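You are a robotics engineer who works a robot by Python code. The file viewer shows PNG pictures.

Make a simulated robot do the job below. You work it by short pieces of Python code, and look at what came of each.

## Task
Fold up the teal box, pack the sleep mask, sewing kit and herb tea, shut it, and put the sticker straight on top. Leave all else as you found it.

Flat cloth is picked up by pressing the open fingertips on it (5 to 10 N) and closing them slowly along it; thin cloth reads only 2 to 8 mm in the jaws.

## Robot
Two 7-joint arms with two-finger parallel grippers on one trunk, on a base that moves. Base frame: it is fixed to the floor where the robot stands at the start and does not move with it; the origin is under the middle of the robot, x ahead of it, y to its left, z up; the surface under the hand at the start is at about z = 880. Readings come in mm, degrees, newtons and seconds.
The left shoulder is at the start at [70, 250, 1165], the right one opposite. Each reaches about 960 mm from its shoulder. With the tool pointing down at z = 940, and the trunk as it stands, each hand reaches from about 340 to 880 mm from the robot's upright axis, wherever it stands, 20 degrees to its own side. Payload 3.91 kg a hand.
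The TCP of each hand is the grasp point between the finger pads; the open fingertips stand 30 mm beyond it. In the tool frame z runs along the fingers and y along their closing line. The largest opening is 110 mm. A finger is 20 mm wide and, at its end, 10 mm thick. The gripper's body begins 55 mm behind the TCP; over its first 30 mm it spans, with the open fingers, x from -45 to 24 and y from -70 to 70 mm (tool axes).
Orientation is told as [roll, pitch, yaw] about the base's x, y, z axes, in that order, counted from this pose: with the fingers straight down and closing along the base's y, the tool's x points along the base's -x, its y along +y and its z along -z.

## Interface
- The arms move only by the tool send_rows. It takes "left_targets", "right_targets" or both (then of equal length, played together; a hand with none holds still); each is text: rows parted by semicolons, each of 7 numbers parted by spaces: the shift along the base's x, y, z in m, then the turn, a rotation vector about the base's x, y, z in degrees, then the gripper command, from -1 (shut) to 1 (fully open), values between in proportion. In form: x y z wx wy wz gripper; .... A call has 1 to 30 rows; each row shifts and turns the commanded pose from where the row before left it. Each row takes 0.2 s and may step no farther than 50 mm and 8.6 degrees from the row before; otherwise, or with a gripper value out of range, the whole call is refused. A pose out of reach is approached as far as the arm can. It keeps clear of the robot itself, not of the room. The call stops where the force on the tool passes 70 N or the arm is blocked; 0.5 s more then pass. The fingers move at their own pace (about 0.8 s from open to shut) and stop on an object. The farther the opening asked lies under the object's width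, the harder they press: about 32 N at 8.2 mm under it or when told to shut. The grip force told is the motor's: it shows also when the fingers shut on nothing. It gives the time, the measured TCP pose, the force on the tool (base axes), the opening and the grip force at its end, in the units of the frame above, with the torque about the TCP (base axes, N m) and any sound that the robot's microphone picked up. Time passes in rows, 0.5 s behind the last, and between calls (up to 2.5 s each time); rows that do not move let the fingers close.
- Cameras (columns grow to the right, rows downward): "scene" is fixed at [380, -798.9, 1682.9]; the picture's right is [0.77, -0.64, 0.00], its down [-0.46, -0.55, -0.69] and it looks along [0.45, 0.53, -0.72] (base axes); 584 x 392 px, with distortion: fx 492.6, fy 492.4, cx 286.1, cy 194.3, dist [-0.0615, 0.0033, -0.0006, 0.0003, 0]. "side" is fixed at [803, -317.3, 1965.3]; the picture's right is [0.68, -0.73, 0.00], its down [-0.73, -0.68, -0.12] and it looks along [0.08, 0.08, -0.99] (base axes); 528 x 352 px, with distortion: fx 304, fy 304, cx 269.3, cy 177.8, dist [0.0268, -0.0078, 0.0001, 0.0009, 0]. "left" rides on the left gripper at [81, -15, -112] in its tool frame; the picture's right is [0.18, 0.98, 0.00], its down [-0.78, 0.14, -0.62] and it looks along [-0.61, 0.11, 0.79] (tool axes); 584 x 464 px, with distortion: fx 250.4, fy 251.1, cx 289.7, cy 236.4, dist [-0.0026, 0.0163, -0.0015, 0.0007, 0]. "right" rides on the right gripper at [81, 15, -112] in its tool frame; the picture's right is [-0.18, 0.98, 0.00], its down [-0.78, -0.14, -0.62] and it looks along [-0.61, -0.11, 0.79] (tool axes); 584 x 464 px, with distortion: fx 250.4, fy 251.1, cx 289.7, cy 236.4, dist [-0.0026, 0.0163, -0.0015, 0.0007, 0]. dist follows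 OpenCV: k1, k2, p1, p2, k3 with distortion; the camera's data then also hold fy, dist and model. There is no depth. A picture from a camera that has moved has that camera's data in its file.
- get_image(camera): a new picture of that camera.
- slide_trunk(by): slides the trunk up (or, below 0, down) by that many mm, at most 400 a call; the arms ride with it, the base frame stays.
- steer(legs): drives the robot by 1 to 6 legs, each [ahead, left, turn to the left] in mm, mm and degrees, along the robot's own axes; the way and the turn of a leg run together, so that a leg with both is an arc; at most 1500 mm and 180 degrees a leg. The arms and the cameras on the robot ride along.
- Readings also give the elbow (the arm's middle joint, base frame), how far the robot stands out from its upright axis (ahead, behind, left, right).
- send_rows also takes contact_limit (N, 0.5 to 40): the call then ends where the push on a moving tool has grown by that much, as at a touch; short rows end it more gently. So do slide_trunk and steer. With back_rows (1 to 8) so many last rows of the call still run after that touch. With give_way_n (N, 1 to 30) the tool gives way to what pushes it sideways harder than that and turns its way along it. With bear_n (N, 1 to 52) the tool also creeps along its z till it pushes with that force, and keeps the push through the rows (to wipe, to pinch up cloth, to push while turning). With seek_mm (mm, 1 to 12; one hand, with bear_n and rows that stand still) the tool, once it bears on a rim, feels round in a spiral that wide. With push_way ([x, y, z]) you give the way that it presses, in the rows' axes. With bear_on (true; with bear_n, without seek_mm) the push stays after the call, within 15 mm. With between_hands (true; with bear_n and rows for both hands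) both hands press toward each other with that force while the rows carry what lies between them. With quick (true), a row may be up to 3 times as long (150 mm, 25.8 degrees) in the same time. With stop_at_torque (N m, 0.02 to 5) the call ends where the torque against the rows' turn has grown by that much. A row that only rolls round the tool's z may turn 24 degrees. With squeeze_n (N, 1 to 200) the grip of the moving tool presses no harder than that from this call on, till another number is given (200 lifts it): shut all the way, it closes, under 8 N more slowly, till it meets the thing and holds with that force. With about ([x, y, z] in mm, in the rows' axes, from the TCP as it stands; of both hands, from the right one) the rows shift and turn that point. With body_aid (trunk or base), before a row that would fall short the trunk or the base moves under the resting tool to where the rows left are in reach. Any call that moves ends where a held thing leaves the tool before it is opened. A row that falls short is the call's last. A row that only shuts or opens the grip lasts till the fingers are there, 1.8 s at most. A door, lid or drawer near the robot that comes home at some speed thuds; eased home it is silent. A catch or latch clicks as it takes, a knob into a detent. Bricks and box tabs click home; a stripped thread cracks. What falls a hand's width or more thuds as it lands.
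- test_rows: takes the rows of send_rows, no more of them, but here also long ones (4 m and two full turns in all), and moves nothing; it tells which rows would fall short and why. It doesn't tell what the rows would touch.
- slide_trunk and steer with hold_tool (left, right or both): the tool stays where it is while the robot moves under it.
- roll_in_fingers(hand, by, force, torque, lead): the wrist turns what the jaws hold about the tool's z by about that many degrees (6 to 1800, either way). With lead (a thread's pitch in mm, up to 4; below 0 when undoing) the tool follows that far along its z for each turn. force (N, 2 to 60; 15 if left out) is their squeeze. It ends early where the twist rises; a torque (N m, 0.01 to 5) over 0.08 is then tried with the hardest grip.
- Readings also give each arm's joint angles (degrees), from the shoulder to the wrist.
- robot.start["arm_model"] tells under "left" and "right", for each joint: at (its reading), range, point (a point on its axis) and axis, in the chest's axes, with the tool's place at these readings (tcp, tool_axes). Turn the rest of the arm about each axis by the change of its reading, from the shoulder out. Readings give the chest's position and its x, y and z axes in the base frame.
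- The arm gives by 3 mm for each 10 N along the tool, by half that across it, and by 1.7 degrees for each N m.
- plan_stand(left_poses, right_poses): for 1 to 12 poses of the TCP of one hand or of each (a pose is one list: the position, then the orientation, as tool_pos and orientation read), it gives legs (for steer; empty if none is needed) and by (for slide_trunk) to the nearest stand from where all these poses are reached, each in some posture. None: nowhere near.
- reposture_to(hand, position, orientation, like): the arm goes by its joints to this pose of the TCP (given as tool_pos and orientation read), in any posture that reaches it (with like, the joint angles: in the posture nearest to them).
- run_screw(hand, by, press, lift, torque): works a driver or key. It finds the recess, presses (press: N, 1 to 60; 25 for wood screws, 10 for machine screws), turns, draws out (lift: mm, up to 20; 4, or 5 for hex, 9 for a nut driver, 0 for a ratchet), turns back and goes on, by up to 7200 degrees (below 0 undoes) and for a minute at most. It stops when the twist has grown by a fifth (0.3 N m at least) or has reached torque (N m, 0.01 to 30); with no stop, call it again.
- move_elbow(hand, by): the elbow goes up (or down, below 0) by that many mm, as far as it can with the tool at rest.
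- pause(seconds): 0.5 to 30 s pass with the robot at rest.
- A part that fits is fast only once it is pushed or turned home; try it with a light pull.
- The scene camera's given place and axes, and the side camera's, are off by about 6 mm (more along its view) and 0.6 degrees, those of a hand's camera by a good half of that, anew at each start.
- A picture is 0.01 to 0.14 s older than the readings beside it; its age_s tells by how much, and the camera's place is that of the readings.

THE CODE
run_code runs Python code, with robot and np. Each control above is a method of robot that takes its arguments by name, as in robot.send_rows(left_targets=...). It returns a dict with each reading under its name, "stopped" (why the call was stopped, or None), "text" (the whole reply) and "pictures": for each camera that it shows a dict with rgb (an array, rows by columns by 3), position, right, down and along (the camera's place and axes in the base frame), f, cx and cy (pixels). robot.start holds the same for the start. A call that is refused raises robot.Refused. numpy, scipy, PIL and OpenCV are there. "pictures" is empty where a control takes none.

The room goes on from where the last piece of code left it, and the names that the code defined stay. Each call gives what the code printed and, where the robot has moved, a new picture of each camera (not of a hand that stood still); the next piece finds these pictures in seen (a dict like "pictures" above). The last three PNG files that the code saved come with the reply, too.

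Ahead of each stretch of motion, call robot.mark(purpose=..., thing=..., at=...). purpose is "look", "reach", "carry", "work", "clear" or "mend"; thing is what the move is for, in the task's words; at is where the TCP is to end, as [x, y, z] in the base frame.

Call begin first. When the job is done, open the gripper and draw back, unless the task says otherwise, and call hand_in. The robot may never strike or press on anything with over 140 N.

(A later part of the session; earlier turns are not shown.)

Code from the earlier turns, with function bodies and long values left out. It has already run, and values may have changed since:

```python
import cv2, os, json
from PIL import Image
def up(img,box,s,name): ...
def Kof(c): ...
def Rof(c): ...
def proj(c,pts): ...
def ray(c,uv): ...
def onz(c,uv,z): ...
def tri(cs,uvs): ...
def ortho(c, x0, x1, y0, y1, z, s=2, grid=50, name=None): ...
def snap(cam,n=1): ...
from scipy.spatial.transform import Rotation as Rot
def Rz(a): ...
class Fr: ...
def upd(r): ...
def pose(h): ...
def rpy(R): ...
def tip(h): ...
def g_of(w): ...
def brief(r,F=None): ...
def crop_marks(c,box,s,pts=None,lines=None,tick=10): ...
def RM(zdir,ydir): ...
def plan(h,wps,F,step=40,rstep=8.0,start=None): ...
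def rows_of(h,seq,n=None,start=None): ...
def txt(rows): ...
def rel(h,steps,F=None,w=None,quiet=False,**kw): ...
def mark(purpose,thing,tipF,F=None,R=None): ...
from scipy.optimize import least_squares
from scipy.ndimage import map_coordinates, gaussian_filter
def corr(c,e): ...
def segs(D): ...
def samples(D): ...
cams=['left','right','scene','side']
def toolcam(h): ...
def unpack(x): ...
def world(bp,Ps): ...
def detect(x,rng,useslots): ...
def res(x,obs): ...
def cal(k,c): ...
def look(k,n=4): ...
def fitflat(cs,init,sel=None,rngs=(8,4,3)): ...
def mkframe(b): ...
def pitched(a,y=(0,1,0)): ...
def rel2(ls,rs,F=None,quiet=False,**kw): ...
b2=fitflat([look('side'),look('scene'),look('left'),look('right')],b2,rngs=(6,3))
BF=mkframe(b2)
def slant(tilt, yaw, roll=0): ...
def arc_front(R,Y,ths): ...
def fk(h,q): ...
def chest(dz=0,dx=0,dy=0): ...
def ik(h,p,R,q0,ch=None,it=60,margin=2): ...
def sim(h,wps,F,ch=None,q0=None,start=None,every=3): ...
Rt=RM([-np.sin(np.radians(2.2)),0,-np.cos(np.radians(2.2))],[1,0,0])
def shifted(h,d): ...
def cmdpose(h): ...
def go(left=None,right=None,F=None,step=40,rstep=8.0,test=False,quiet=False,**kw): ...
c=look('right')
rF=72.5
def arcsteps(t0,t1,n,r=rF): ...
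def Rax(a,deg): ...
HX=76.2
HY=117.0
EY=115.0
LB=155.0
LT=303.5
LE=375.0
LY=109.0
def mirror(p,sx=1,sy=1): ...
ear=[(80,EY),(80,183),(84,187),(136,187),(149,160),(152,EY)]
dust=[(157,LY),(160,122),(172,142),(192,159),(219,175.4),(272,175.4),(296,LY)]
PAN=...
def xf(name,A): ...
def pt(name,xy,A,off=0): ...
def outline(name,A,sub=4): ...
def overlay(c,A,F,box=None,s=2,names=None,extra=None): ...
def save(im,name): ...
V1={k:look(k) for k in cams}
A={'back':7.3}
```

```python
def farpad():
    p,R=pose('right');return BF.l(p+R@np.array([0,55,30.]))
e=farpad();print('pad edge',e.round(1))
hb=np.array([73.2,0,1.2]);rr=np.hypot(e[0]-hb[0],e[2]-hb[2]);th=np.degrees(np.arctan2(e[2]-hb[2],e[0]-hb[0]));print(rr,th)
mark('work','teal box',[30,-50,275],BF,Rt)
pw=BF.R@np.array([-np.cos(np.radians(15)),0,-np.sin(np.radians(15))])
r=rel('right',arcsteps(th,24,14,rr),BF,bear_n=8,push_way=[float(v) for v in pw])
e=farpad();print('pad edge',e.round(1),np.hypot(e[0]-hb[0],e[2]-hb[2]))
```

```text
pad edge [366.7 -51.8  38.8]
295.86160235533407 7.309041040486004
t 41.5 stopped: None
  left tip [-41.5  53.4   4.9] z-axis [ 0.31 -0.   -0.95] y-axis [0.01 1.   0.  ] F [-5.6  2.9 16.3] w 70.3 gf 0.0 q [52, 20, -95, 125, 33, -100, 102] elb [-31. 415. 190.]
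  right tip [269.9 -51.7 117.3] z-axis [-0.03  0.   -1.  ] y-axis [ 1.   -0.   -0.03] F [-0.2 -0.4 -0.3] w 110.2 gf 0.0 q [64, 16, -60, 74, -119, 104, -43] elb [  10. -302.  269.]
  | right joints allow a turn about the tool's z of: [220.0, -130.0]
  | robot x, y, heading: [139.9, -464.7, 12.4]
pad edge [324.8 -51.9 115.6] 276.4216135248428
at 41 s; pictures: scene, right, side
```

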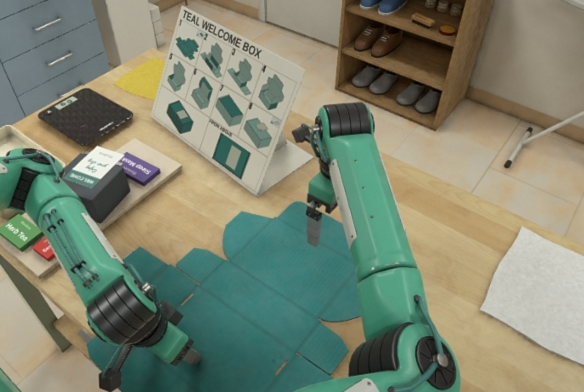

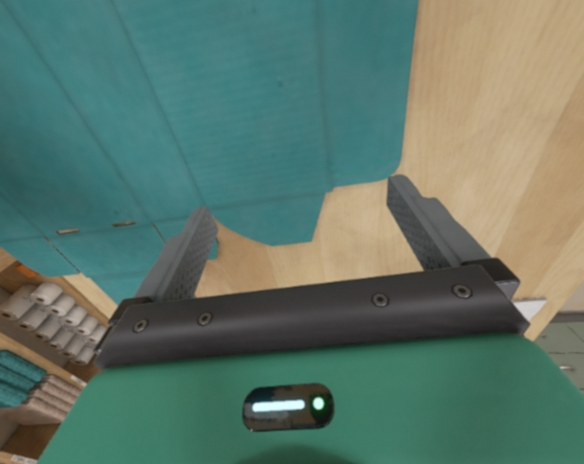

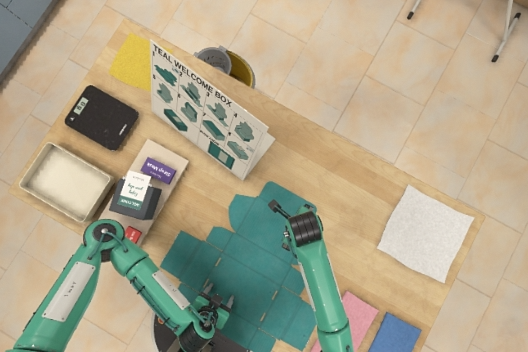

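```python
V2={k:look(k) for k in cams}
b3=fitflat([V2['side'],V2['scene'],V2['left']],b2+[-3,0,0],sel=lambda P:P[:,0]<78,rngs=(6,3))
BF=mkframe(b3)
A={}
save(overlay(V2['scene'],A,BF,(160,180,400,392),6),'a.png')
save(overlay(V2['right'],A,BF,(0,0,584,320),2.4),'b.png')
```

```text
fit [-227.28   48.92    0.37] n 59 rms 0.23
at 41 s; pictures: a.png, b.png
```

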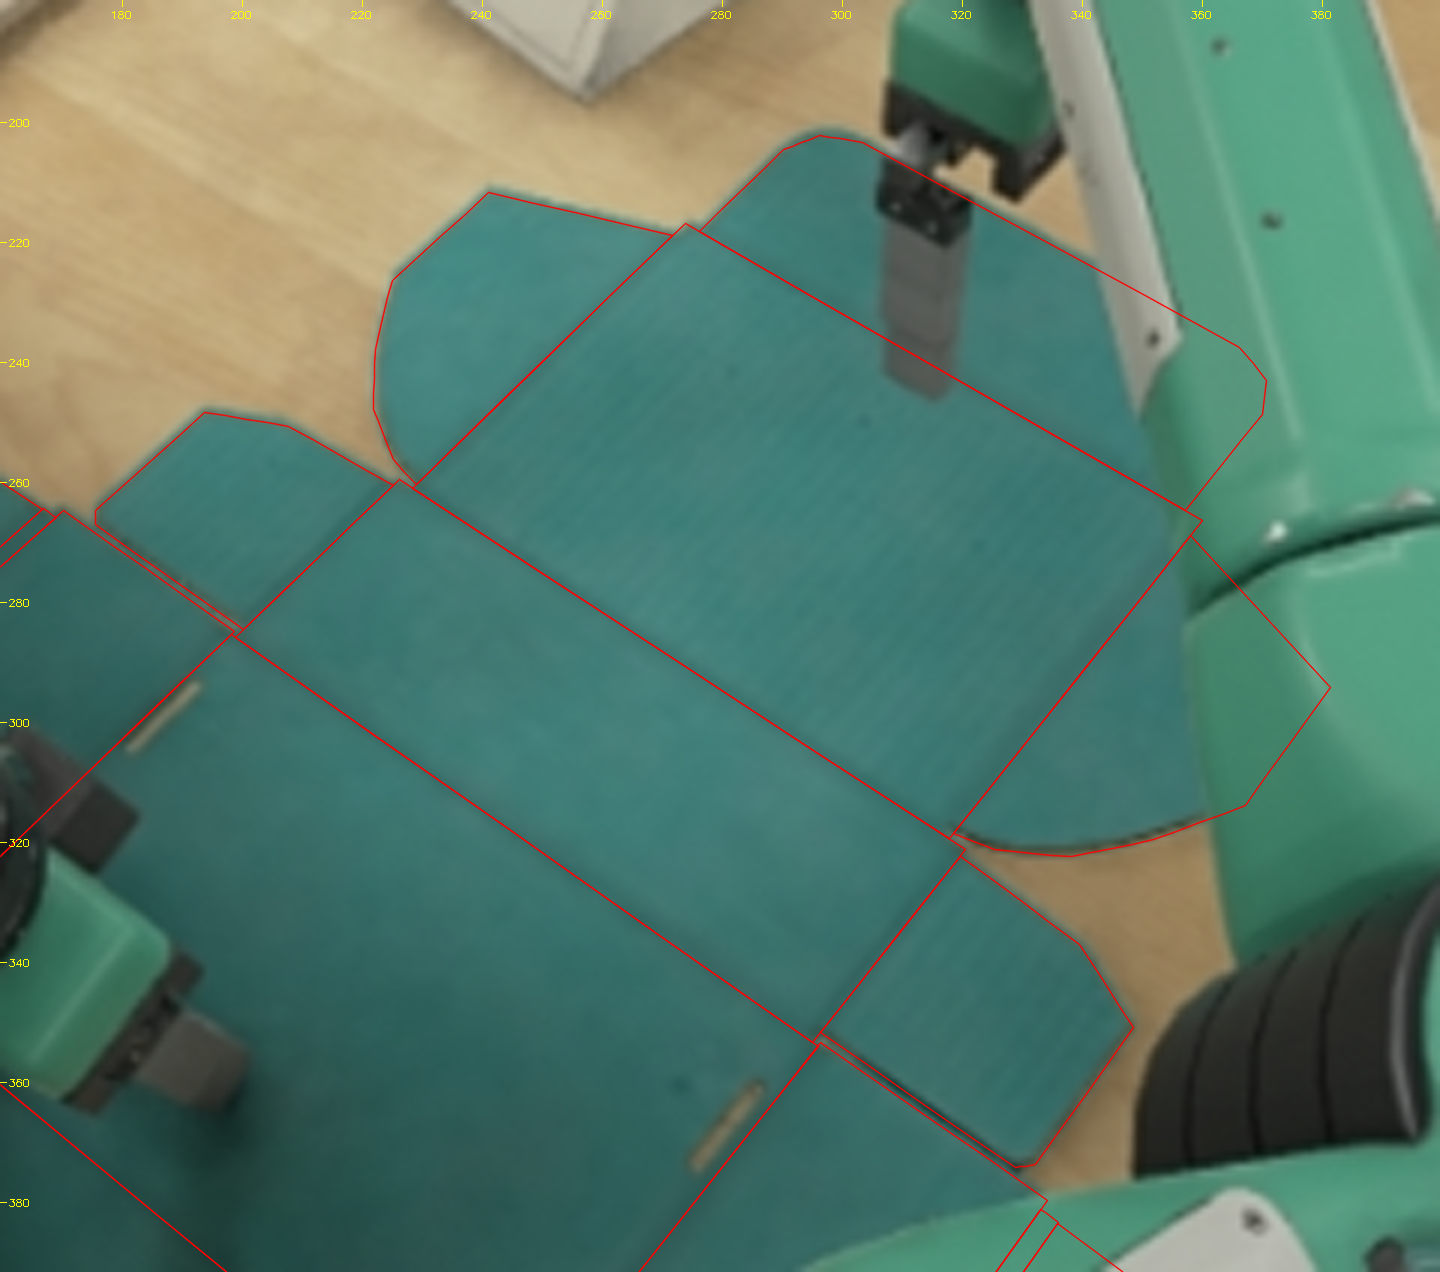

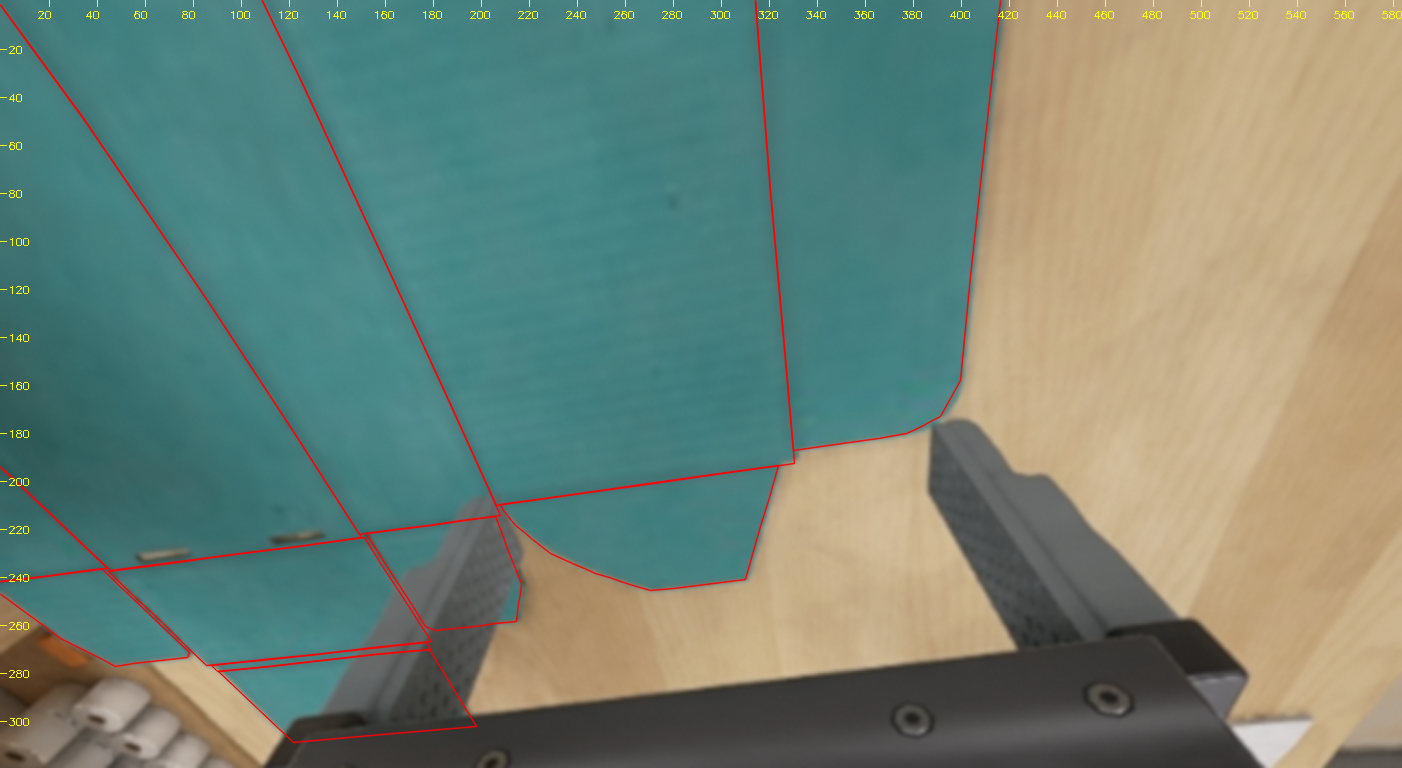

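```python
mark('mend','teal box',[322,-50,3],BF,Rt)
r=go(right=[([326,-50,40],Rt,110),([325.5,-50,8],Rt,110,16)],F=BF,quiet=True)
r=rel('right',[(0,0,-2)]+[(0,0,-1.5)]*5,BF,contact_limit=3)
r=rel('right',[(-2,0,-0.5),(-2,0,0)]+[(-1,0,0)]*6,BF,contact_limit=5)
e=farpad();print('pad edge',e.round(1))
hb=np.array([HX,0,e[2]]);r0=e[0]-HX
ths=np.array([0,0,.5,1.2,2.2,3.5,5,7,9,11.5,14,17,20,23,26,29,32,35,38,41,44,47,50,53,56,59,62,65,68.])
dl=np.interp(ths,[0,2,10,45,68],[1.2,2.2,5.5,17,20])
Pp=np.c_[HX+(r0-dl)*np.cos(np.radians(ths)),0*ths+e[1],e[2]+(r0-dl)*np.sin(np.radians(ths))]
steps=[tuple(d) for d in np.diff(np.r_[[e],Pp],axis=0)]
print(robot.test_rows(right_targets=txt([list(BF.R@np.array(s)/1000)+[0,0,0,1] for s in steps]))['text'])
```

```text
t 44.6 stopped: stopped in row 6 (right hand): the force on the tool changed by as much as was asked; the commanded pose now lies on the row's line, as far along as the tool got
  left tip [-36.4  54.    4.9] z-axis [ 0.31 -0.   -0.95] y-axis [0. 1. 0.] F [-5.2  3.6 16.2] w 70.3 gf 0.0 q [52, 20, -95, 125, 33, -100, 102] elb [-28. 416. 190.]
  right tip [325.8 -47.5   3.7] z-axis [-0.04 -0.   -1.  ] y-axis [ 1.    0.   -0.04] F [ 0.9 -0.7 -0.6] w 110.2 gf 0.0 q [63, 9, -65, 50, -122, 89, -55] elb [  20. -250.  253.]
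  | right joints allow a turn about the tool's z of: [240.0, -120.0]
  | robot x, y, heading: [139.8, -464.7, 12.4]
  | stopped in row 6 (right hand): the force on the tool changed by as much as was asked; the commanded pose now lies on the row's line, as far along as the tool got
t 46.3 stopped: stopped in row 6 (right hand): the force on the tool changed by as much as was asked; the commanded pose now lies on the row's line, as far along as the tool got
  left tip [-36.4  54.    4.9] z-axis [ 0.31 -0.   -0.95] y-axis [0. 1. 0.] F [-5.1  2.5 16. ] w 70.3 gf 0.0 q [52, 20, -95, 125, 33, -100, 102] elb [-27. 415. 189.]
  right tip [321.8 -48.3   1.8] z-axis [-0.03 -0.   -1.  ] y-axis [ 1.    0.01 -0.03] F [1.5 0.2 1.6] w 110.2 gf 0.0 q [62, 10, -65, 52, -122, 89, -54] elb [  18. -251.  250.]
  | right joints allow a turn about the tool's z of: [240.0, -120.0]
  | robot x, y, heading: [139.8, -464.7, 12.4]
  | stopped in row 6 (right hand): the force on the tool changed by as much as was asked; the commanded pose now lies on the row's line, as far along as the tool got
pad edge [ 3.767e+02 -4.800e+01 -1.000e-01]
every row is in reach
at 46 s; pictures: scene, right, side
```

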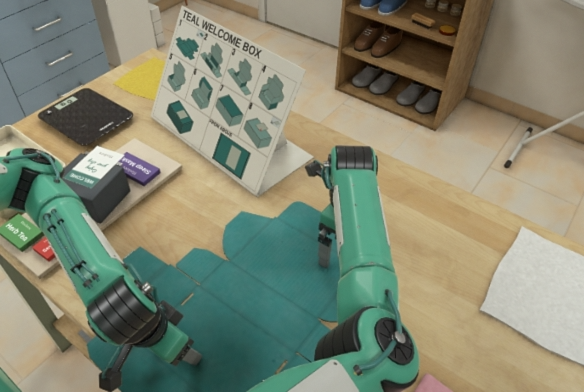

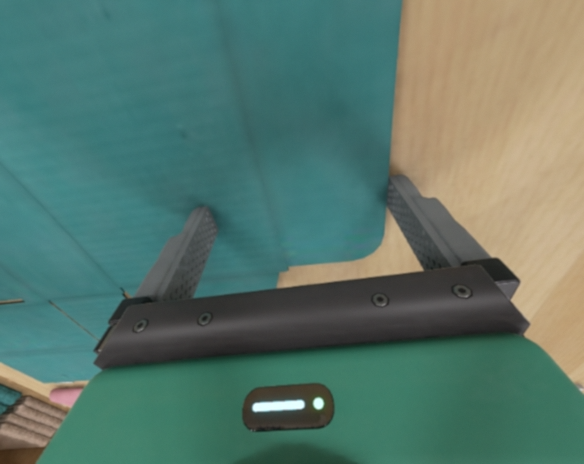

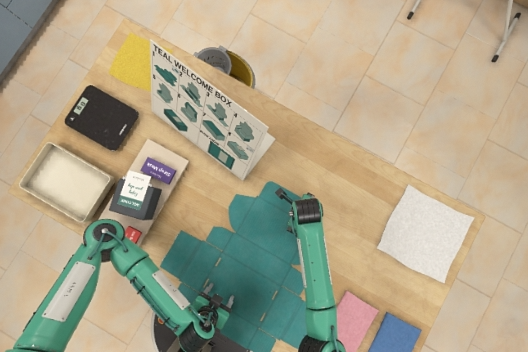

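```python
c=look('right')
def edge_u(c,v,u0,u1):
    f=c['rgb'][v,u0:u1].astype(float);f=f[:,1]-f[:,0];th=(f[0]+f[-1])/2;j=np.argmax(f<th)
    return u0+j-1+(f[j-1]-th)/(f[j-1]-f[j])
u1=edge_u(c,165,380,398);u2=edge_u(c,150,380,398);ue=u1+(u1-u2)*(176-165)/15
print('edge u at the pad corner',ue,'(pad corner 388.0)')
gap=max(0,(388.0-ue)*0.62);print(gap)
save(crop_marks(c,(350,140,440,230),8),'a.png')
if gap<1.5:
    steps[0]=(steps[0][0]-gap-0.4,0,0)
    mark('work','teal box',[127,-48,265],BF,Rt)
    r=rel('right',steps,BF)
    e=farpad();print('pad edge',e.round(1))
```

```text
edge u at the pad corner 387.9970760233918 (pad corner 388.0)
0.0018128654970848857
t 53.1 stopped: None
  left tip [-36.5  53.7   5. ] z-axis [ 0.31  0.   -0.95] y-axis [-0.  1.  0.] F [-3.4  1.7 14.6] w 70.4 gf 0.2 q [52, 20, -95, 125, 33, -100, 102] elb [-27. 417. 192.]
  right tip [124.1 -48.  260.8] z-axis [-0.05 -0.   -1.  ] y-axis [ 1.    0.   -0.05] F [0.2 0.8 0.6] w 110.2 gf 0.0 q [88, 31, -80, 106, -87, 100, -15] elb [  14. -395.  416.]
  | right joints allow a turn about the tool's z of: [190.0, -150.0]
  | robot x, y, heading: [139.8, -464.7, 12.4]
pad edge [179.  -47.8 258.1]
at 53 s; pictures: scene, right, side, a.png
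```

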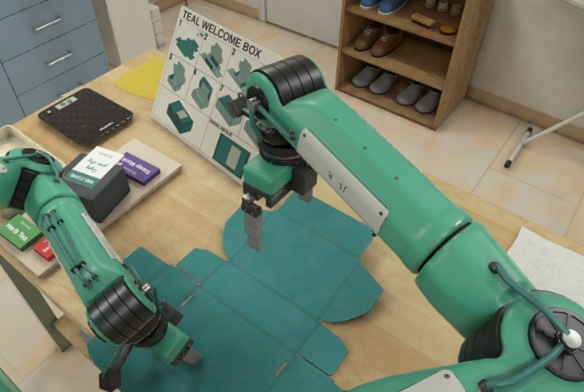

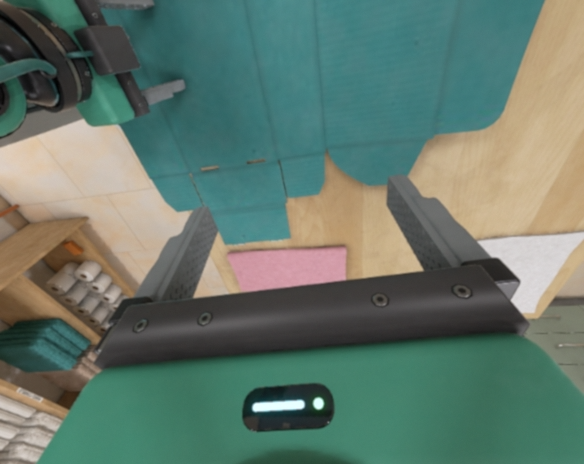

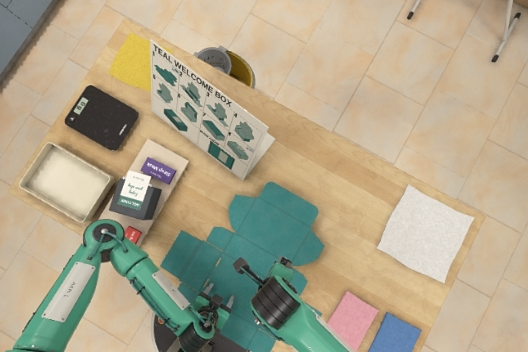

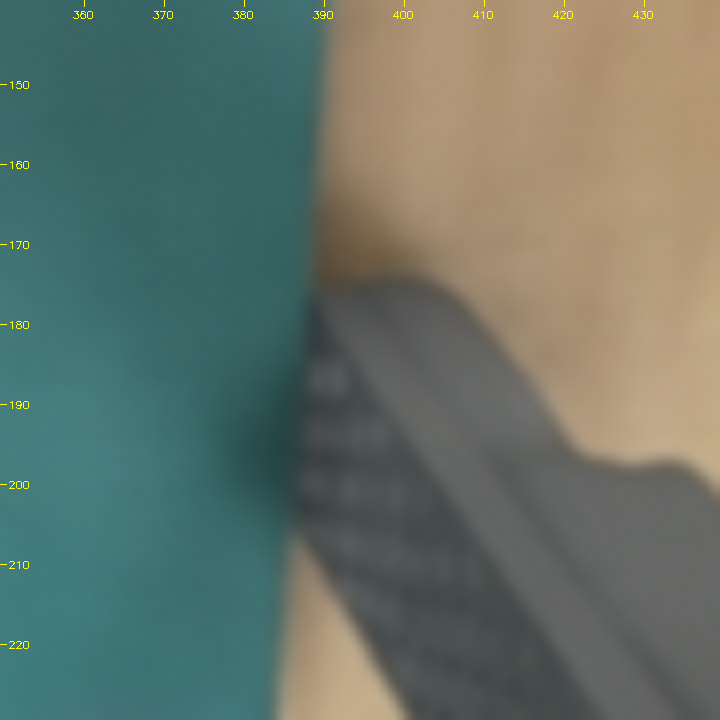

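```python
def tealmask(c):
    im=c['rgb'].astype(float);Rr,G,B=im[...,0],im[...,1],im[...,2]
    return (G-Rr)/(G+Rr+10), (G-B)/(G+B+10)
def edge_samples(names):
    S=[]
    for n in names:
        poly=np.array(PAN[n][3],float);cen=poly.mean(0)
        for a,b in zip(poly,np.roll(poly,-1,0)):
            Ln=np.linalg.norm(b-a)
            if Ln<14: continue
            t=(b-a)/Ln;k=max(1,int((Ln-8)/9))
            for s in (np.arange(k)+.5)/k: S.append((n,a+t*(4+(Ln-8)*s),t,cen))
    return S
def fitang(cs,A0,free,names,b,fitb=False,rngs=(10,6,3,2),verbose=True):
    S=edge_samples(names);A=dict(A0);b=np.array(b,float)
    grp={n:[i for i,s in enumerate(S) if s[0]==n] for n in names}
    def pts(A,b,d=0):
        F=mkframe(b);W=np.zeros((len(S),3))
        for n,ii in grp.items():
            if ii: W[ii]=pt(n,[S[i][1]+d*S[i][2] for i in ii],A)
        return F.w(W)
    TM=[tealmask(c) for c in cs]
    for rng in rngs:
        obs=[];W=pts(A,b);W2=pts(A,b,1);F=mkframe(b)
        for ci,c in enumerate(cs):
            u=proj(c,W);tg=proj(c,W2)-u;tm,tb=TM[ci];H,Wd=tm.shape
            for i,s in enumerate(S):
                if not np.isfinite(u[i]).all() or not(4<u[i,0]<Wd-4 and 4<u[i,1]<H-4): continue
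                n=np.array([-tg[i,1],tg[i,0]]);n/=np.linalg.norm(n)+1e-9
                if n@(u[i]-proj(c,F.w(pt(s[0],s[3],A)))[0])<0:n=-n
                ss=np.linspace(-rng,rng,8*int(np.ceil(rng))+1);q=u[i]+ss[:,None]*n
                f=map_coordinates(tm,q[:,::-1].T,order=1,mode='nearest');fb=map_coordinates(tb,q[:2,::-1].T,order=1,mode='nearest')
                if not(f[0]>.17 and fb[0]<.06 and f[-1]<0.0 and f[-1]>-.25): continue
                th=(f[0]+f[-1])/2;j=np.argmax(f<th)
                obs.append((ci,i,u[i]+(ss[j-1]+(ss[j]-ss[j-1])*(f[j-1]-th)/(f[j-1]-f[j]))*n,n))
        x0=np.r_[[A.get(k,0) for k in free],b if fitb else []]
        def un(x):
            B=dict(A);B.update(zip(free,x[:len(free)]));return B,(x[len(free):] if fitb else b)
        def rf(x):
            Wp=pts(*un(x));U=[proj(c,Wp) for c in cs]
            return np.r_[[(U[ci][i]-q)@n for ci,i,q,n in obs],(x-x0)*.01]
        s=least_squares(rf,x0,loss='cauchy',f_scale=max(.5,rng/4));A,b=un(s.x)
    if verbose: print({k:round(float(A[k]),1) for k in free},np.round(b,1),'n',len(obs),'med',np.median(abs(s.fun)).round(2))
    return A,b
V3={k:look(k) for k in cams}
A,b4=fitang(list(V3.values()),{'back':5,'lid':3},['back','lid','tuck'],['back','lid','tuck','ebL','ebR','duL','duR','owL','iwL','owR','iwR','front','efL','efR'],b3,True)
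BF=mkframe(b4)
save(overlay(V3['scene'],A,BF,(160,160,400,392),5),'a.png')
save(overlay(V3['right'],A,BF,(0,0,584,320),2.4),'b.png')
print(pt('tuck',[[LE,0],[LT,0]],A).round(1),pt('duR',[[219,-175],[272,-175]],A).round(1))
```

```text
{'back': -0.2, 'lid': 11.1, 'tuck': -2.7} [-2.278e+02  4.940e+01 -1.000e-01] n 304 med 0.19
[[371.5   0.   39.6]
 [300.8   0.   29.2]] [[ 217.8 -175.    13.2]
 [ 269.9 -175.    23.2]]
at 53 s; pictures: a.png, b.png
```

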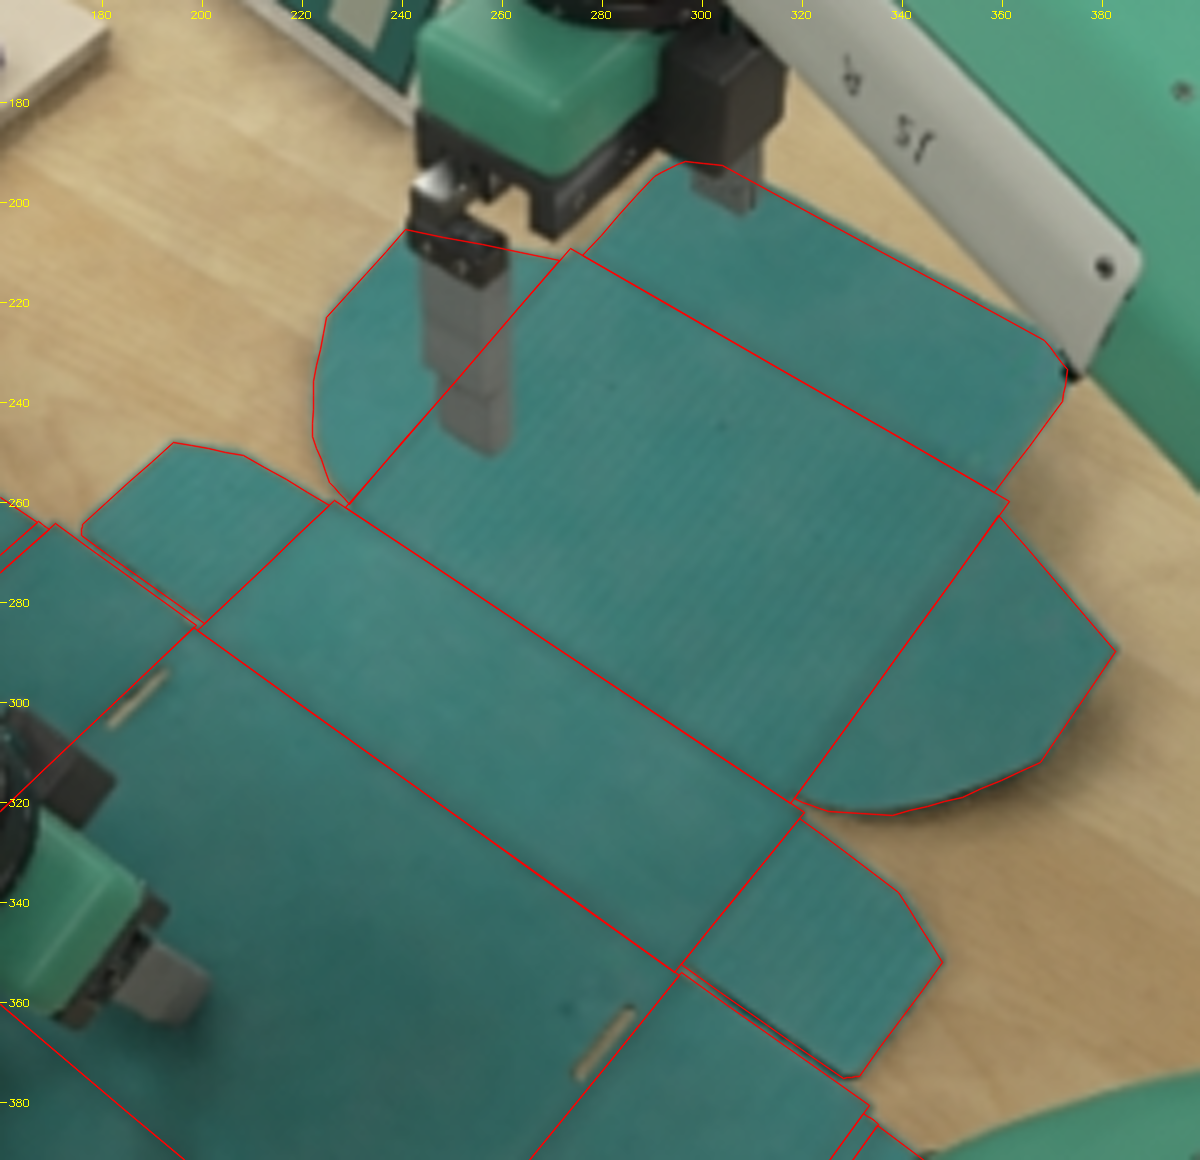

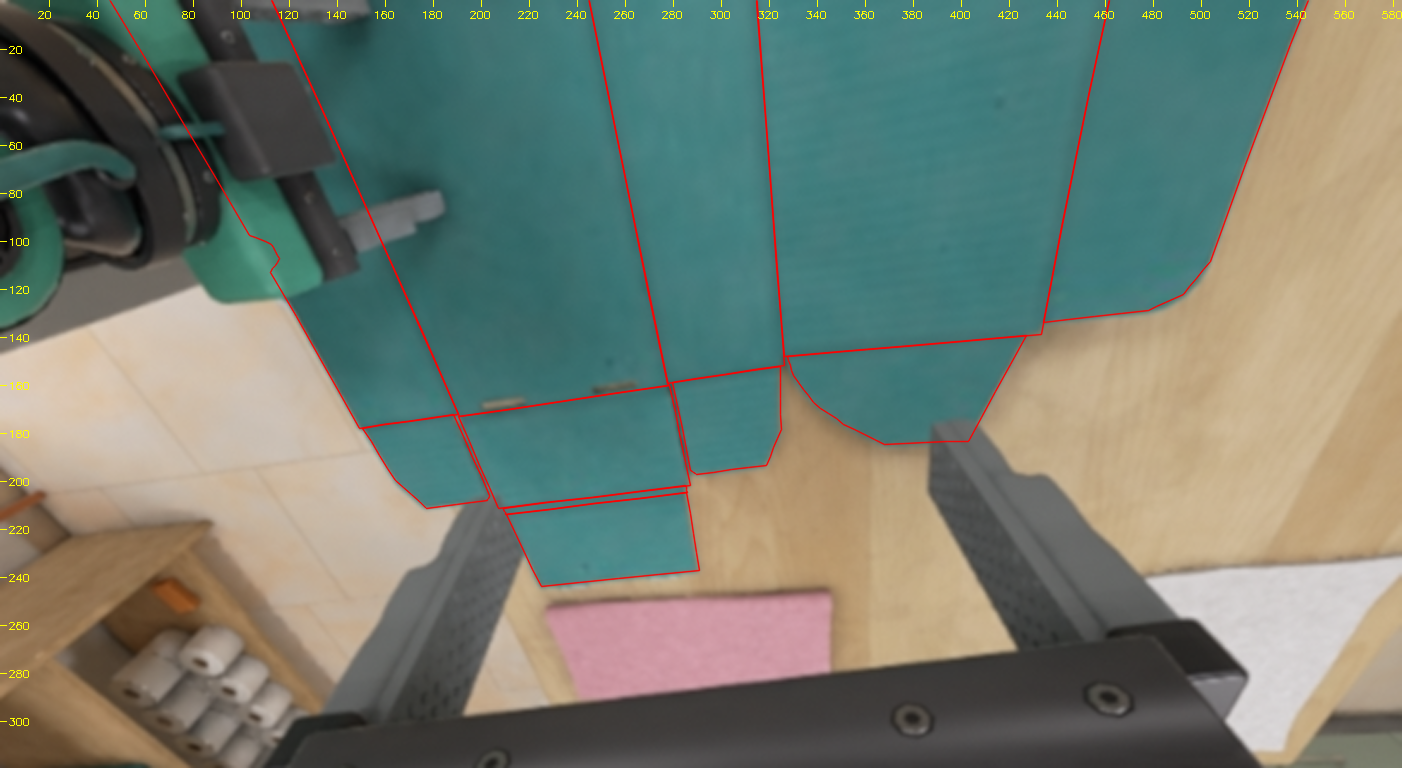

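```python
def sideR(s,head):  # closing line level, camera on top, leaning s from down, heading head
    z=np.array([np.sin(np.radians(s))*np.cos(np.radians(head)),np.sin(np.radians(s))*np.sin(np.radians(head)),-np.cos(np.radians(s))])
    return RM(z,[np.sin(np.radians(head)),-np.cos(np.radians(head)),0])
CORN=np.array([[x,y,0] for x in(-10,10) for y in(-10,10)],float)
def touch(name,xy,A,R,side=-1,gap=0):
    """tip centre such that the shut fingertip just touches the panel's outer (side=-1) or inner face, over the panel point xy"""
    Q,t=xf(name,A);n=Q[:,2]*side
    return pt(name,xy,A)[0]+n*(1+gap-((CORN@R.T)@n).min())
Ra=sideR(58,80);Rb=sideR(78,110);Rc=sideR(76,117)
W1=[([300,-150,140],sideR(30,85),0),([330,-150,50],Ra,0),([330,-122,14],Ra,0,25),([330,-88,12],Ra,0,17)]
W2=[([329,-88,35],Ra,0,12),([318,-88,70],sideR(65,84),0,18),([295,-88,112],sideR(72,94),0,18),([262,-88,152],Rb,0,18)]
W3=[([208,-90,150],Rb,0,18),([168,-92,115],Rb,0,18),([138,-93,72],Rc,0,18)]
W4=[(touch('back',[HX+58,-94],{'back':a},Rc),Rc,0,12) for a in np.arange(60,116,5.5)]
print(np.array([w[0] for w in W4]).round())
q=sim('right',W1+W2+W3+W4,BF)
go(right=W1+W2+W3+W4,F=BF,test=True)
```

```text
[[118. -94.  44.]
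 [113. -94.  48.]
 [108. -94.  52.]
 [102. -94.  55.]
 [ 96. -94.  57.]
 [ 90. -94.  59.]
 [ 84. -94.  60.]
 [ 78. -94.  60.]
 [ 73. -94.  60.]
 [ 68. -94.  60.]
 [ 63. -94.  59.]]
0 [ 85  34 -79 103 -89  95 -22] err 0 tip [154. -65. 241.] elb [   4. -414.  403.] wrist(chest) [ 562. -126.   32.]
3 [ 75  40 -75  89 -88  81 -41] err 0 tip [ 242. -116.  180.] elb [ -26. -447.  355.] wrist(chest) [ 641. -233.  -41.]
6 [ 65  39 -68  72 -78  69 -61] err 0 tip [ 308. -150.  118.] elb [ -41. -443.  303.] wrist(chest) [ 694. -323. -135.]
9 [ 53  34 -57  56 -62  64 -84] err 0 tip [ 330. -150.   50.] elb [ -58. -415.  233.] wrist(chest) [ 700. -375. -261.]
12 [ 51  29 -58  53 -63  61 -86] err 0 tip [ 330. -111.   13.] elb [ -51. -387.  216.] wrist(chest) [ 700. -336. -298.]
15 [ 52  29 -59  56 -64  59 -82] err 0 tip [329. -88.  24.] elb [ -48. -383.  217.] wrist(chest) [ 699. -313. -288.]
18 [ 52  30 -56  58 -60  62 -84] err 0 tip [322. -88.  58.] elb [ -52. -392.  220.] wrist(chest) [ 699. -323. -268.]
21 [ 52  30 -53  57 -54  72 -89] err 0 tip [303. -88.  98.] elb [ -49. -391.  223.] wrist(chest) [ 707. -336. -253.]
24 [ 55  28 -53  52 -49  88 -94] err 0 tip [273. -88. 139.] elb [ -32. -376.  234.] wrist(chest) [ 729. -336. -236.]
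27 [ 53  30 -52  59 -47  91 -93] err 0 tip [235. -89. 151.] elb [ -46. -393.  228.] wrist(chest) [ 710. -333. -231.]
30 [ 48  35 -52  69 -47  87 -92] err 0 tip [195. -91. 138.] elb [ -78. -421.  214.] wrist(chest) [ 670. -334. -244.]
33 [ 43  37 -53  72 -48  86 -95] err 0 tip [158. -92. 101.] elb [-100. -431.  200.] wrist(chest) [ 641. -333. -279.]
36 [  42   36  -55   71  -50   89 -100] err 0 tip [131. -93.  63.] elb [-105. -427.  190.] wrist(chest) [ 630. -325. -312.]
39 [  39   37  -55   73  -50   87 -101] err 0 tip [113. -94.  48.] elb [-119. -433.  184.] wrist(chest) [ 612. -326. -327.]
42 [ 38  40 -54  78 -50  86 -99] err 0 tip [ 96. -94.  57.] elb [-131. -446.  186.] wrist(chest) [ 595. -326. -318.]
45 [ 36  42 -54  83 -50  84 -98] err 0 tip [ 78. -94.  60.] elb [-144. -458.  187.] wrist(chest) [ 577. -326. -315.]
48 [ 35  43 -54  85 -50  82 -98] err 0 tip [ 63. -94.  59.] elb [-154. -465.  188.] wrist(chest) [ 562. -326. -316.]
49 rows: every row is in reach
at 53 s; pictures: scene, side
```

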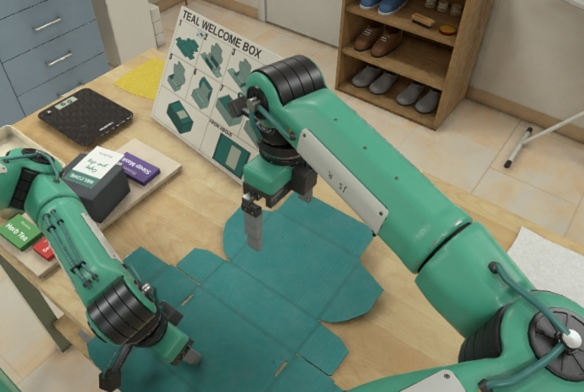

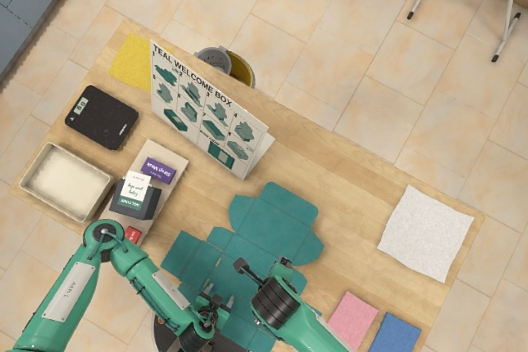

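```python
from matplotlib.path import Path as MPath
def panel_pts(n):
    poly=np.array(PAN[n][3],float);lo,hi=poly.min(0),poly.max(0)
    g=np.array([[x,y] for x in np.arange(lo[0],hi[0],5) for y in np.arange(lo[1],hi[1],5)])
    g=g[MPath(poly).contains_points(g)]
    e=np.concatenate([a+(b-a)*np.linspace(0,1,max(2,int(np.linalg.norm(b-a)/3)))[:,None] for a,b in zip(poly,np.roll(poly,-1,0))])
    return np.r_[g,e]
PP={n:panel_pts(n) for n in PAN}
def parts(h,w):
    s=-1 if h=='left' else 1;hw=max(58,w/2+15)
    Bx={'body':([-45,-hw,-115],[24,hw,-85]),'body2':([-60,-55,-160],[32,55,-115]),'cam':([60,15*s-22,-170],[105,15*s+22,-120]),'wrist':([-58,-58,-275],[58,58,-160])}
    for q,nm in((1,'f+'),(-1,'f-')):
        a,b=sorted([q*w/2,q*(w/2+10)]);Bx[nm]=([-10,a,-28],[10,b,0])
        a,b=sorted([q*w/2,q*(w/2+16)]);Bx[nm+'up']=([-11,a,-85],[11,b,-28])
    return Bx
def clear(h,tp,R,w,A,names=None):
    out={}
    W={n:(pt(n,PP[n],A)-tp)@R for n in (names or PAN)}
    for k,(lo,hi) in parts(h,w).items():
        lo,hi=np.array(lo,float),np.array(hi,float);best=(1e9,None)
        for n,q in W.items():
            d=np.maximum(lo-q,q-hi);dist=np.where((d<0).all(1),d.max(1),np.linalg.norm(np.maximum(d,0),axis=1)).min()
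            if dist<best[0]:best=(dist,n)
        zmin=(np.array([[x,y,z] for x in(lo[0],hi[0]) for y in(lo[1],hi[1]) for z in(lo[2],hi[2])])@R.T+tp)[:,2].min()
        out[k]=(round(float(best[0])),best[1],round(float(zmin)))
    return out
def show(o,lim=12): return ' '.join('%s:%d(%s)'%(k,v[0],v[1]) for k,v in o.items() if v[0]<lim)+' zmin body %d'%min(o[k][2] for k in('body','body2','cam','wrist'))
def chainA(tb): return {'back':tb,'lid':11+0.55*min(tb*1.5,27),'tuck':-2}
Ra=sideR(58,92);Rb=sideR(78,114);Rc=sideR(76,118)
W1=[([305,-150,140],sideR(30,88),0),([336,-150,50],Ra,0),([336,-122,14],Ra,0,25),([336,-89,12],Ra,0,17)]
W2=[([335,-89,35],Ra,0,12),([324,-89,70],sideR(64,95),0,18),([298,-89,112],sideR(72,104),0,18),([262,-90,152],Rb,0,18)]
W3=[([208,-96,150],Rb,0,18),([168,-96,115],Rb,0,18),([138,-96,72],Rc,0,18)]
W4=[(touch('back',[HX+58,-96],{'back':a},Rc),Rc,0,12) for a in np.arange(60,116,5.5)]
for wp in W1[1:]+W2+W3+W4[::3]:
    tp=np.array(wp[0],float)
    for tb in np.arange(0,130,1.5):
        Ai=chainA(tb);o=clear('right',tp,wp[1],0,Ai,['back','lid','tuck'])
        Q,t=xf('lid' if tp[2]>80 or tp[0]>200 else 'back',Ai)
        if min(o['f+'][0],o['f-'][0])>=0 and (tp-t)@Q[:,2]<0: break
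    print(tp.round(),tb,show(clear('right',tp,wp[1],0,Ai)))
go(right=W1+W2+W3+W4,F=BF,test=True)
```

```text
Traceback (most recent call last):
  File "code33", line 2, in <module>
    from matplotlib.path import Path as MPath
ModuleNotFoundError: No module named 'matplotlib'
at 53 s; pictures: none, as the robot has not moved
```

```python
def panel_pts(n):
    poly=np.array(PAN[n][3],float);lo,hi=poly.min(0),poly.max(0);cnt=poly.astype(np.float32).reshape(-1,1,2)
    g=np.array([[x,y] for x in np.arange(lo[0],hi[0],5) for y in np.arange(lo[1],hi[1],5) if cv2.pointPolygonTest(cnt,(float(x),float(y)),False)>=0])
    e=np.concatenate([a+(b-a)*np.linspace(0,1,max(2,int(np.linalg.norm(b-a)/3)))[:,None] for a,b in zip(poly,np.roll(poly,-1,0))])
    return np.r_[g,e]
PP={n:panel_pts(n) for n in PAN}
def parts(h,w):
    s=-1 if h=='left' else 1;hw=max(58,w/2+15)
    Bx={'body':([-45,-hw,-115],[24,hw,-85]),'body2':([-60,-55,-160],[32,55,-115]),'cam':([60,15*s-22,-170],[105,15*s+22,-120]),'wrist':([-58,-58,-275],[58,58,-160])}
    for q,nm in((1,'f+'),(-1,'f-')):
        a,b=sorted([q*w/2,q*(w/2+10)]);Bx[nm]=([-10,a,-28],[10,b,0])
        a,b=sorted([q*w/2,q*(w/2+16)]);Bx[nm+'up']=([-11,a,-85],[11,b,-28])
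    return Bx
def clear(h,tp,R,w,A,names=None):
    out={}
    W={n:(pt(n,PP[n],A)-tp)@R for n in (names or PAN)}
    for k,(lo,hi) in parts(h,w).items():
        lo,hi=np.array(lo,float),np.array(hi,float);best=(1e9,None)
        for n,q in W.items():
            d=np.maximum(lo-q,q-hi);dist=np.where((d<0).all(1),d.max(1),np.linalg.norm(np.maximum(d,0),axis=1)).min()
            if dist<best[0]:best=(dist,n)
        zmin=(np.array([[x,y,z] for x in(lo[0],hi[0]) for y in(lo[1],hi[1]) for z in(lo[2],hi[2])])@R.T+tp)[:,2].min()
        out[k]=(round(float(best[0])),best[1],round(float(zmin)))
    return out
def show(o,lim=12): return ' '.join('%s:%d(%s)'%(k,v[0],v[1]) for k,v in o.items() if v[0]<lim)+' zmin body %d'%min(o[k][2] for k in('body','body2','cam','wrist'))
def chainA(tb): return {'back':tb,'lid':11+0.55*min(tb*1.5,27),'tuck':-2}
Ra=sideR(58,92);Rb=sideR(78,114);Rc=sideR(76,118)
W1=[([305,-150,140],sideR(30,88),0),([336,-150,50],Ra,0),([336,-122,14],Ra,0,25),([336,-89,12],Ra,0,17)]
W2=[([335,-89,35],Ra,0,12),([324,-89,70],sideR(64,95),0,18),([298,-89,112],sideR(72,104),0,18),([262,-90,152],Rb,0,18)]
W3=[([208,-96,150],Rb,0,18),([168,-96,115],Rb,0,18),([138,-96,72],Rc,0,18)]
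W4=[(touch('back',[HX+58,-96],{'back':a},Rc),Rc,0,12) for a in np.arange(60,116,5.5)]
for wp in W1[1:]+W2+W3+W4[::3]:
    tp=np.array(wp[0],float)
    for tb in np.arange(0,130,1.5):
        Ai=chainA(tb);o=clear('right',tp,wp[1],0,Ai,['back','lid','tuck'])
        Q,t=xf('lid' if tp[2]>80 or tp[0]>200 else 'back',Ai)
        if min(o['f+'][0],o['f-'][0])>=0 and ((tp-t)@Q[:,2]<0 or tp[1]<-115): break
    print(tp.round(),tb,show(clear('right',tp,wp[1],0,Ai)))
go(right=W1+W2+W3+W4,F=BF,test=True)
```

```text
[ 336. -150.   50.] 0.0  zmin body 57
[ 336. -122.   14.] 0.0  zmin body 21
[336. -89.  12.] 0.0 f+:3(tuck) f+up:4(tuck) f-:2(tuck) f-up:5(tuck) zmin body 19
[335. -89.  35.] 3.0 f+:2(tuck) f+up:4(tuck) f-:0(tuck) f-up:5(tuck) zmin body 42
[324. -89.  70.] 9.0 f+:11(tuck) f+up:11(tuck) f-:7(tuck) f-up:8(tuck) zmin body 66
[298. -89. 112.] 15.0 f+:9(tuck) f-:3(tuck) f-up:11(tuck) zmin body 90
[262. -90. 152.] 25.5 f+:9(tuck) f-:2(tuck) zmin body 117
[208. -96. 150.] 36.0 f+:6(lid) f-:0(lid) f-up:1(duR) zmin body 115
[168. -96. 115.] 43.5 body:4(duR) f+:7(lid) f-:0(lid) f-up:1(duR) zmin body 80
[138. -96.  72.] 51.0 body:10(duR) f+:7(lid) f-:0(lid) f-up:4(duR) zmin body 42
[118. -96.  44.] 57.0 body:9(ebR) f+:5(back) f-:0(back) f-up:1(ebR) zmin body 14
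[102. -96.  55.] 75.0 body:11(ebR) f+:8(back) f-:0(back) f-up:4(ebR) zmin body 24
[ 84. -96.  60.] 91.5 body:11(ebR) f+:8(back) f-:0(back) f-up:7(ebR) zmin body 29
[ 68. -96.  60.] 106.5 body:11(ebR) f+:7(back) f-:0(back) f-up:8(ebR) zmin body 29
48 rows: every row is in reach
at 53 s; pictures: scene, side
```

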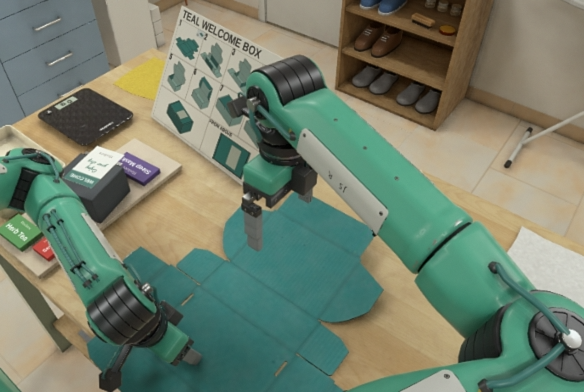

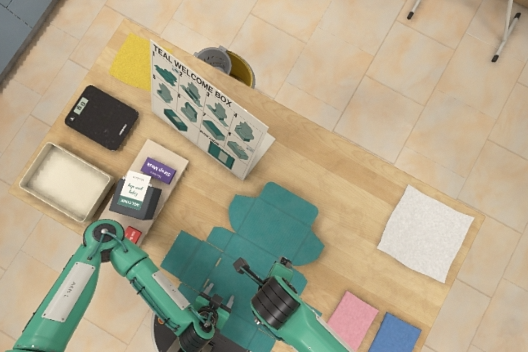

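```python
mark('reach','teal box',[336,-89,13],BF,Ra)
W1[-2]=([336,-122,15],Ra,0,25);W1[-1]=([336,-89,13],Ra,0,17)
r=go(right=W1,F=BF)
V={k:look(k) for k in ['right','scene']}
save(overlay(V['right'],A,BF,(0,0,584,320),2.4),'b.png')
```

```text
t 56.5 stopped: None
  left tip [-36.4  52.7   5. ] z-axis [ 0.31  0.   -0.95] y-axis [-0.01  1.    0.  ] F [-3.3  2.1 16. ] w 70.4 gf 0.2 q [52, 20, -95, 125, 33, -100, 102] elb [-32. 412. 190.]
  right tip [337.4 -87.8  11.8] z-axis [-0.03  0.85 -0.53] y-axis [1.   0.03 0.  ] F [1.  0.5 0.8] w 0.2 gf 24.9 q [57, 21, -58, 38, -63, 74, -97] elb [ -12. -333.  230.]
  | right joints allow a turn about the tool's z of: [280.0, -70.0]
  | robot x, y, heading: [139.8, -464.7, 12.4]
at 56 s; pictures: scene, right, side, b.png
```

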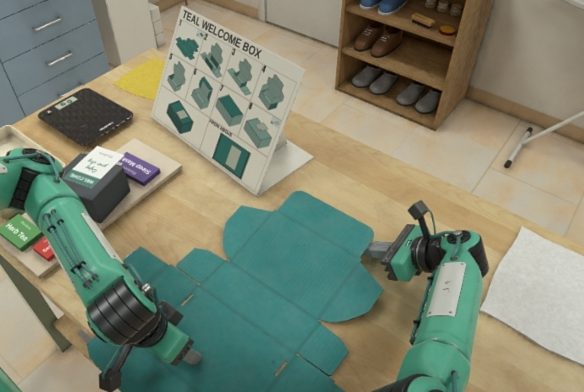

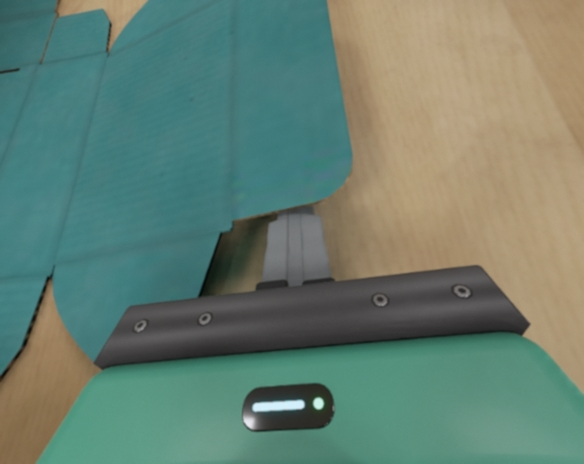

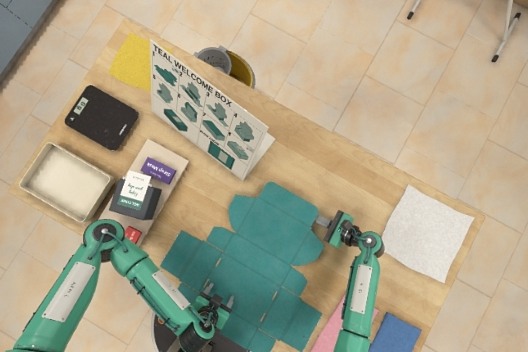

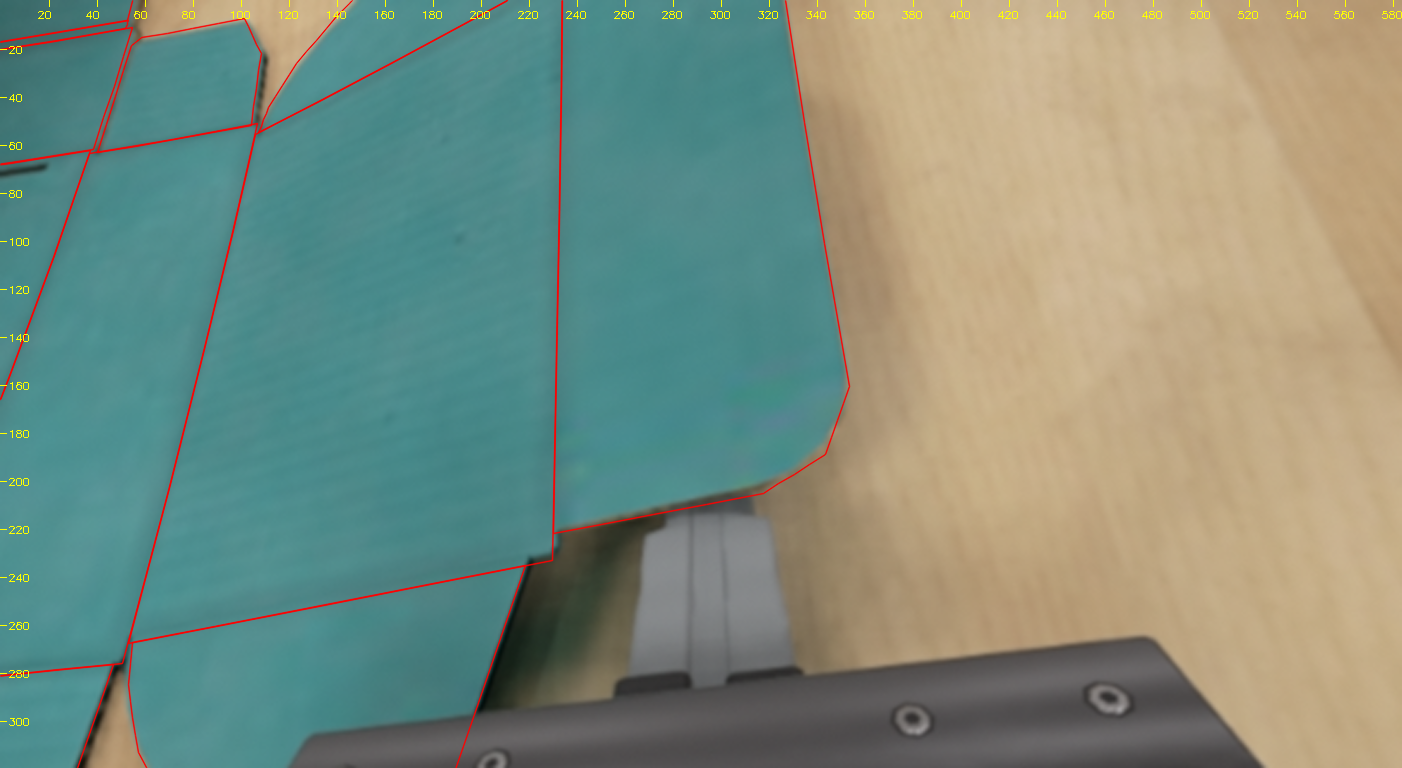

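```python
mark('work','teal box',[262,-90,152],BF,Rb)
r=rel('left',[(0,0,-1),(0,0,-1),(0,0,0)],BF,quiet=True)
r=go(right=W2,F=BF)
V={k:look(k) for k in cams}
ALLF=['back','lid','tuck','ebL','ebR','duL','duR','owL','iwL','owR','iwR','front','efL','efR']
A,b4=fitang(list(V.values()),chainA(24),['back','lid','tuck'],ALLF,b4,True,rngs=(14,8,4,2))
BF=mkframe(b4)
save(overlay(V['scene'],A,BF,(140,100,420,392),4),'a.png')
```

```text
t 59.9 stopped: None
  left tip [-36.3  52.7   5. ] z-axis [ 0.31  0.   -0.95] y-axis [-0.01  1.    0.  ] F [-3.6  1.2 18.6] w 70.4 gf 0.2 q [52, 20, -95, 125, 32, -100, 102] elb [-32. 412. 190.]
  right tip [262.8 -90.4 152. ] z-axis [-0.4   0.89 -0.21] y-axis [ 0.91  0.41 -0.  ] F [ 0.9  0.3 -1.3] w 0.2 gf 25.1 q [58, 25, -52, 47, -49, 99, -97] elb [ -15. -363.  242.]
  | right joints allow a turn about the tool's z of: [290.0, -80.0]
  | robot x, y, heading: [139.8, -464.7, 12.4]
{'back': 16.0, 'lid': 39.2, 'tuck': 0.5} [-226.6   49.6   -0. ] n 356 med 0.22
at 60 s; pictures: scene, right, side, a.png
```

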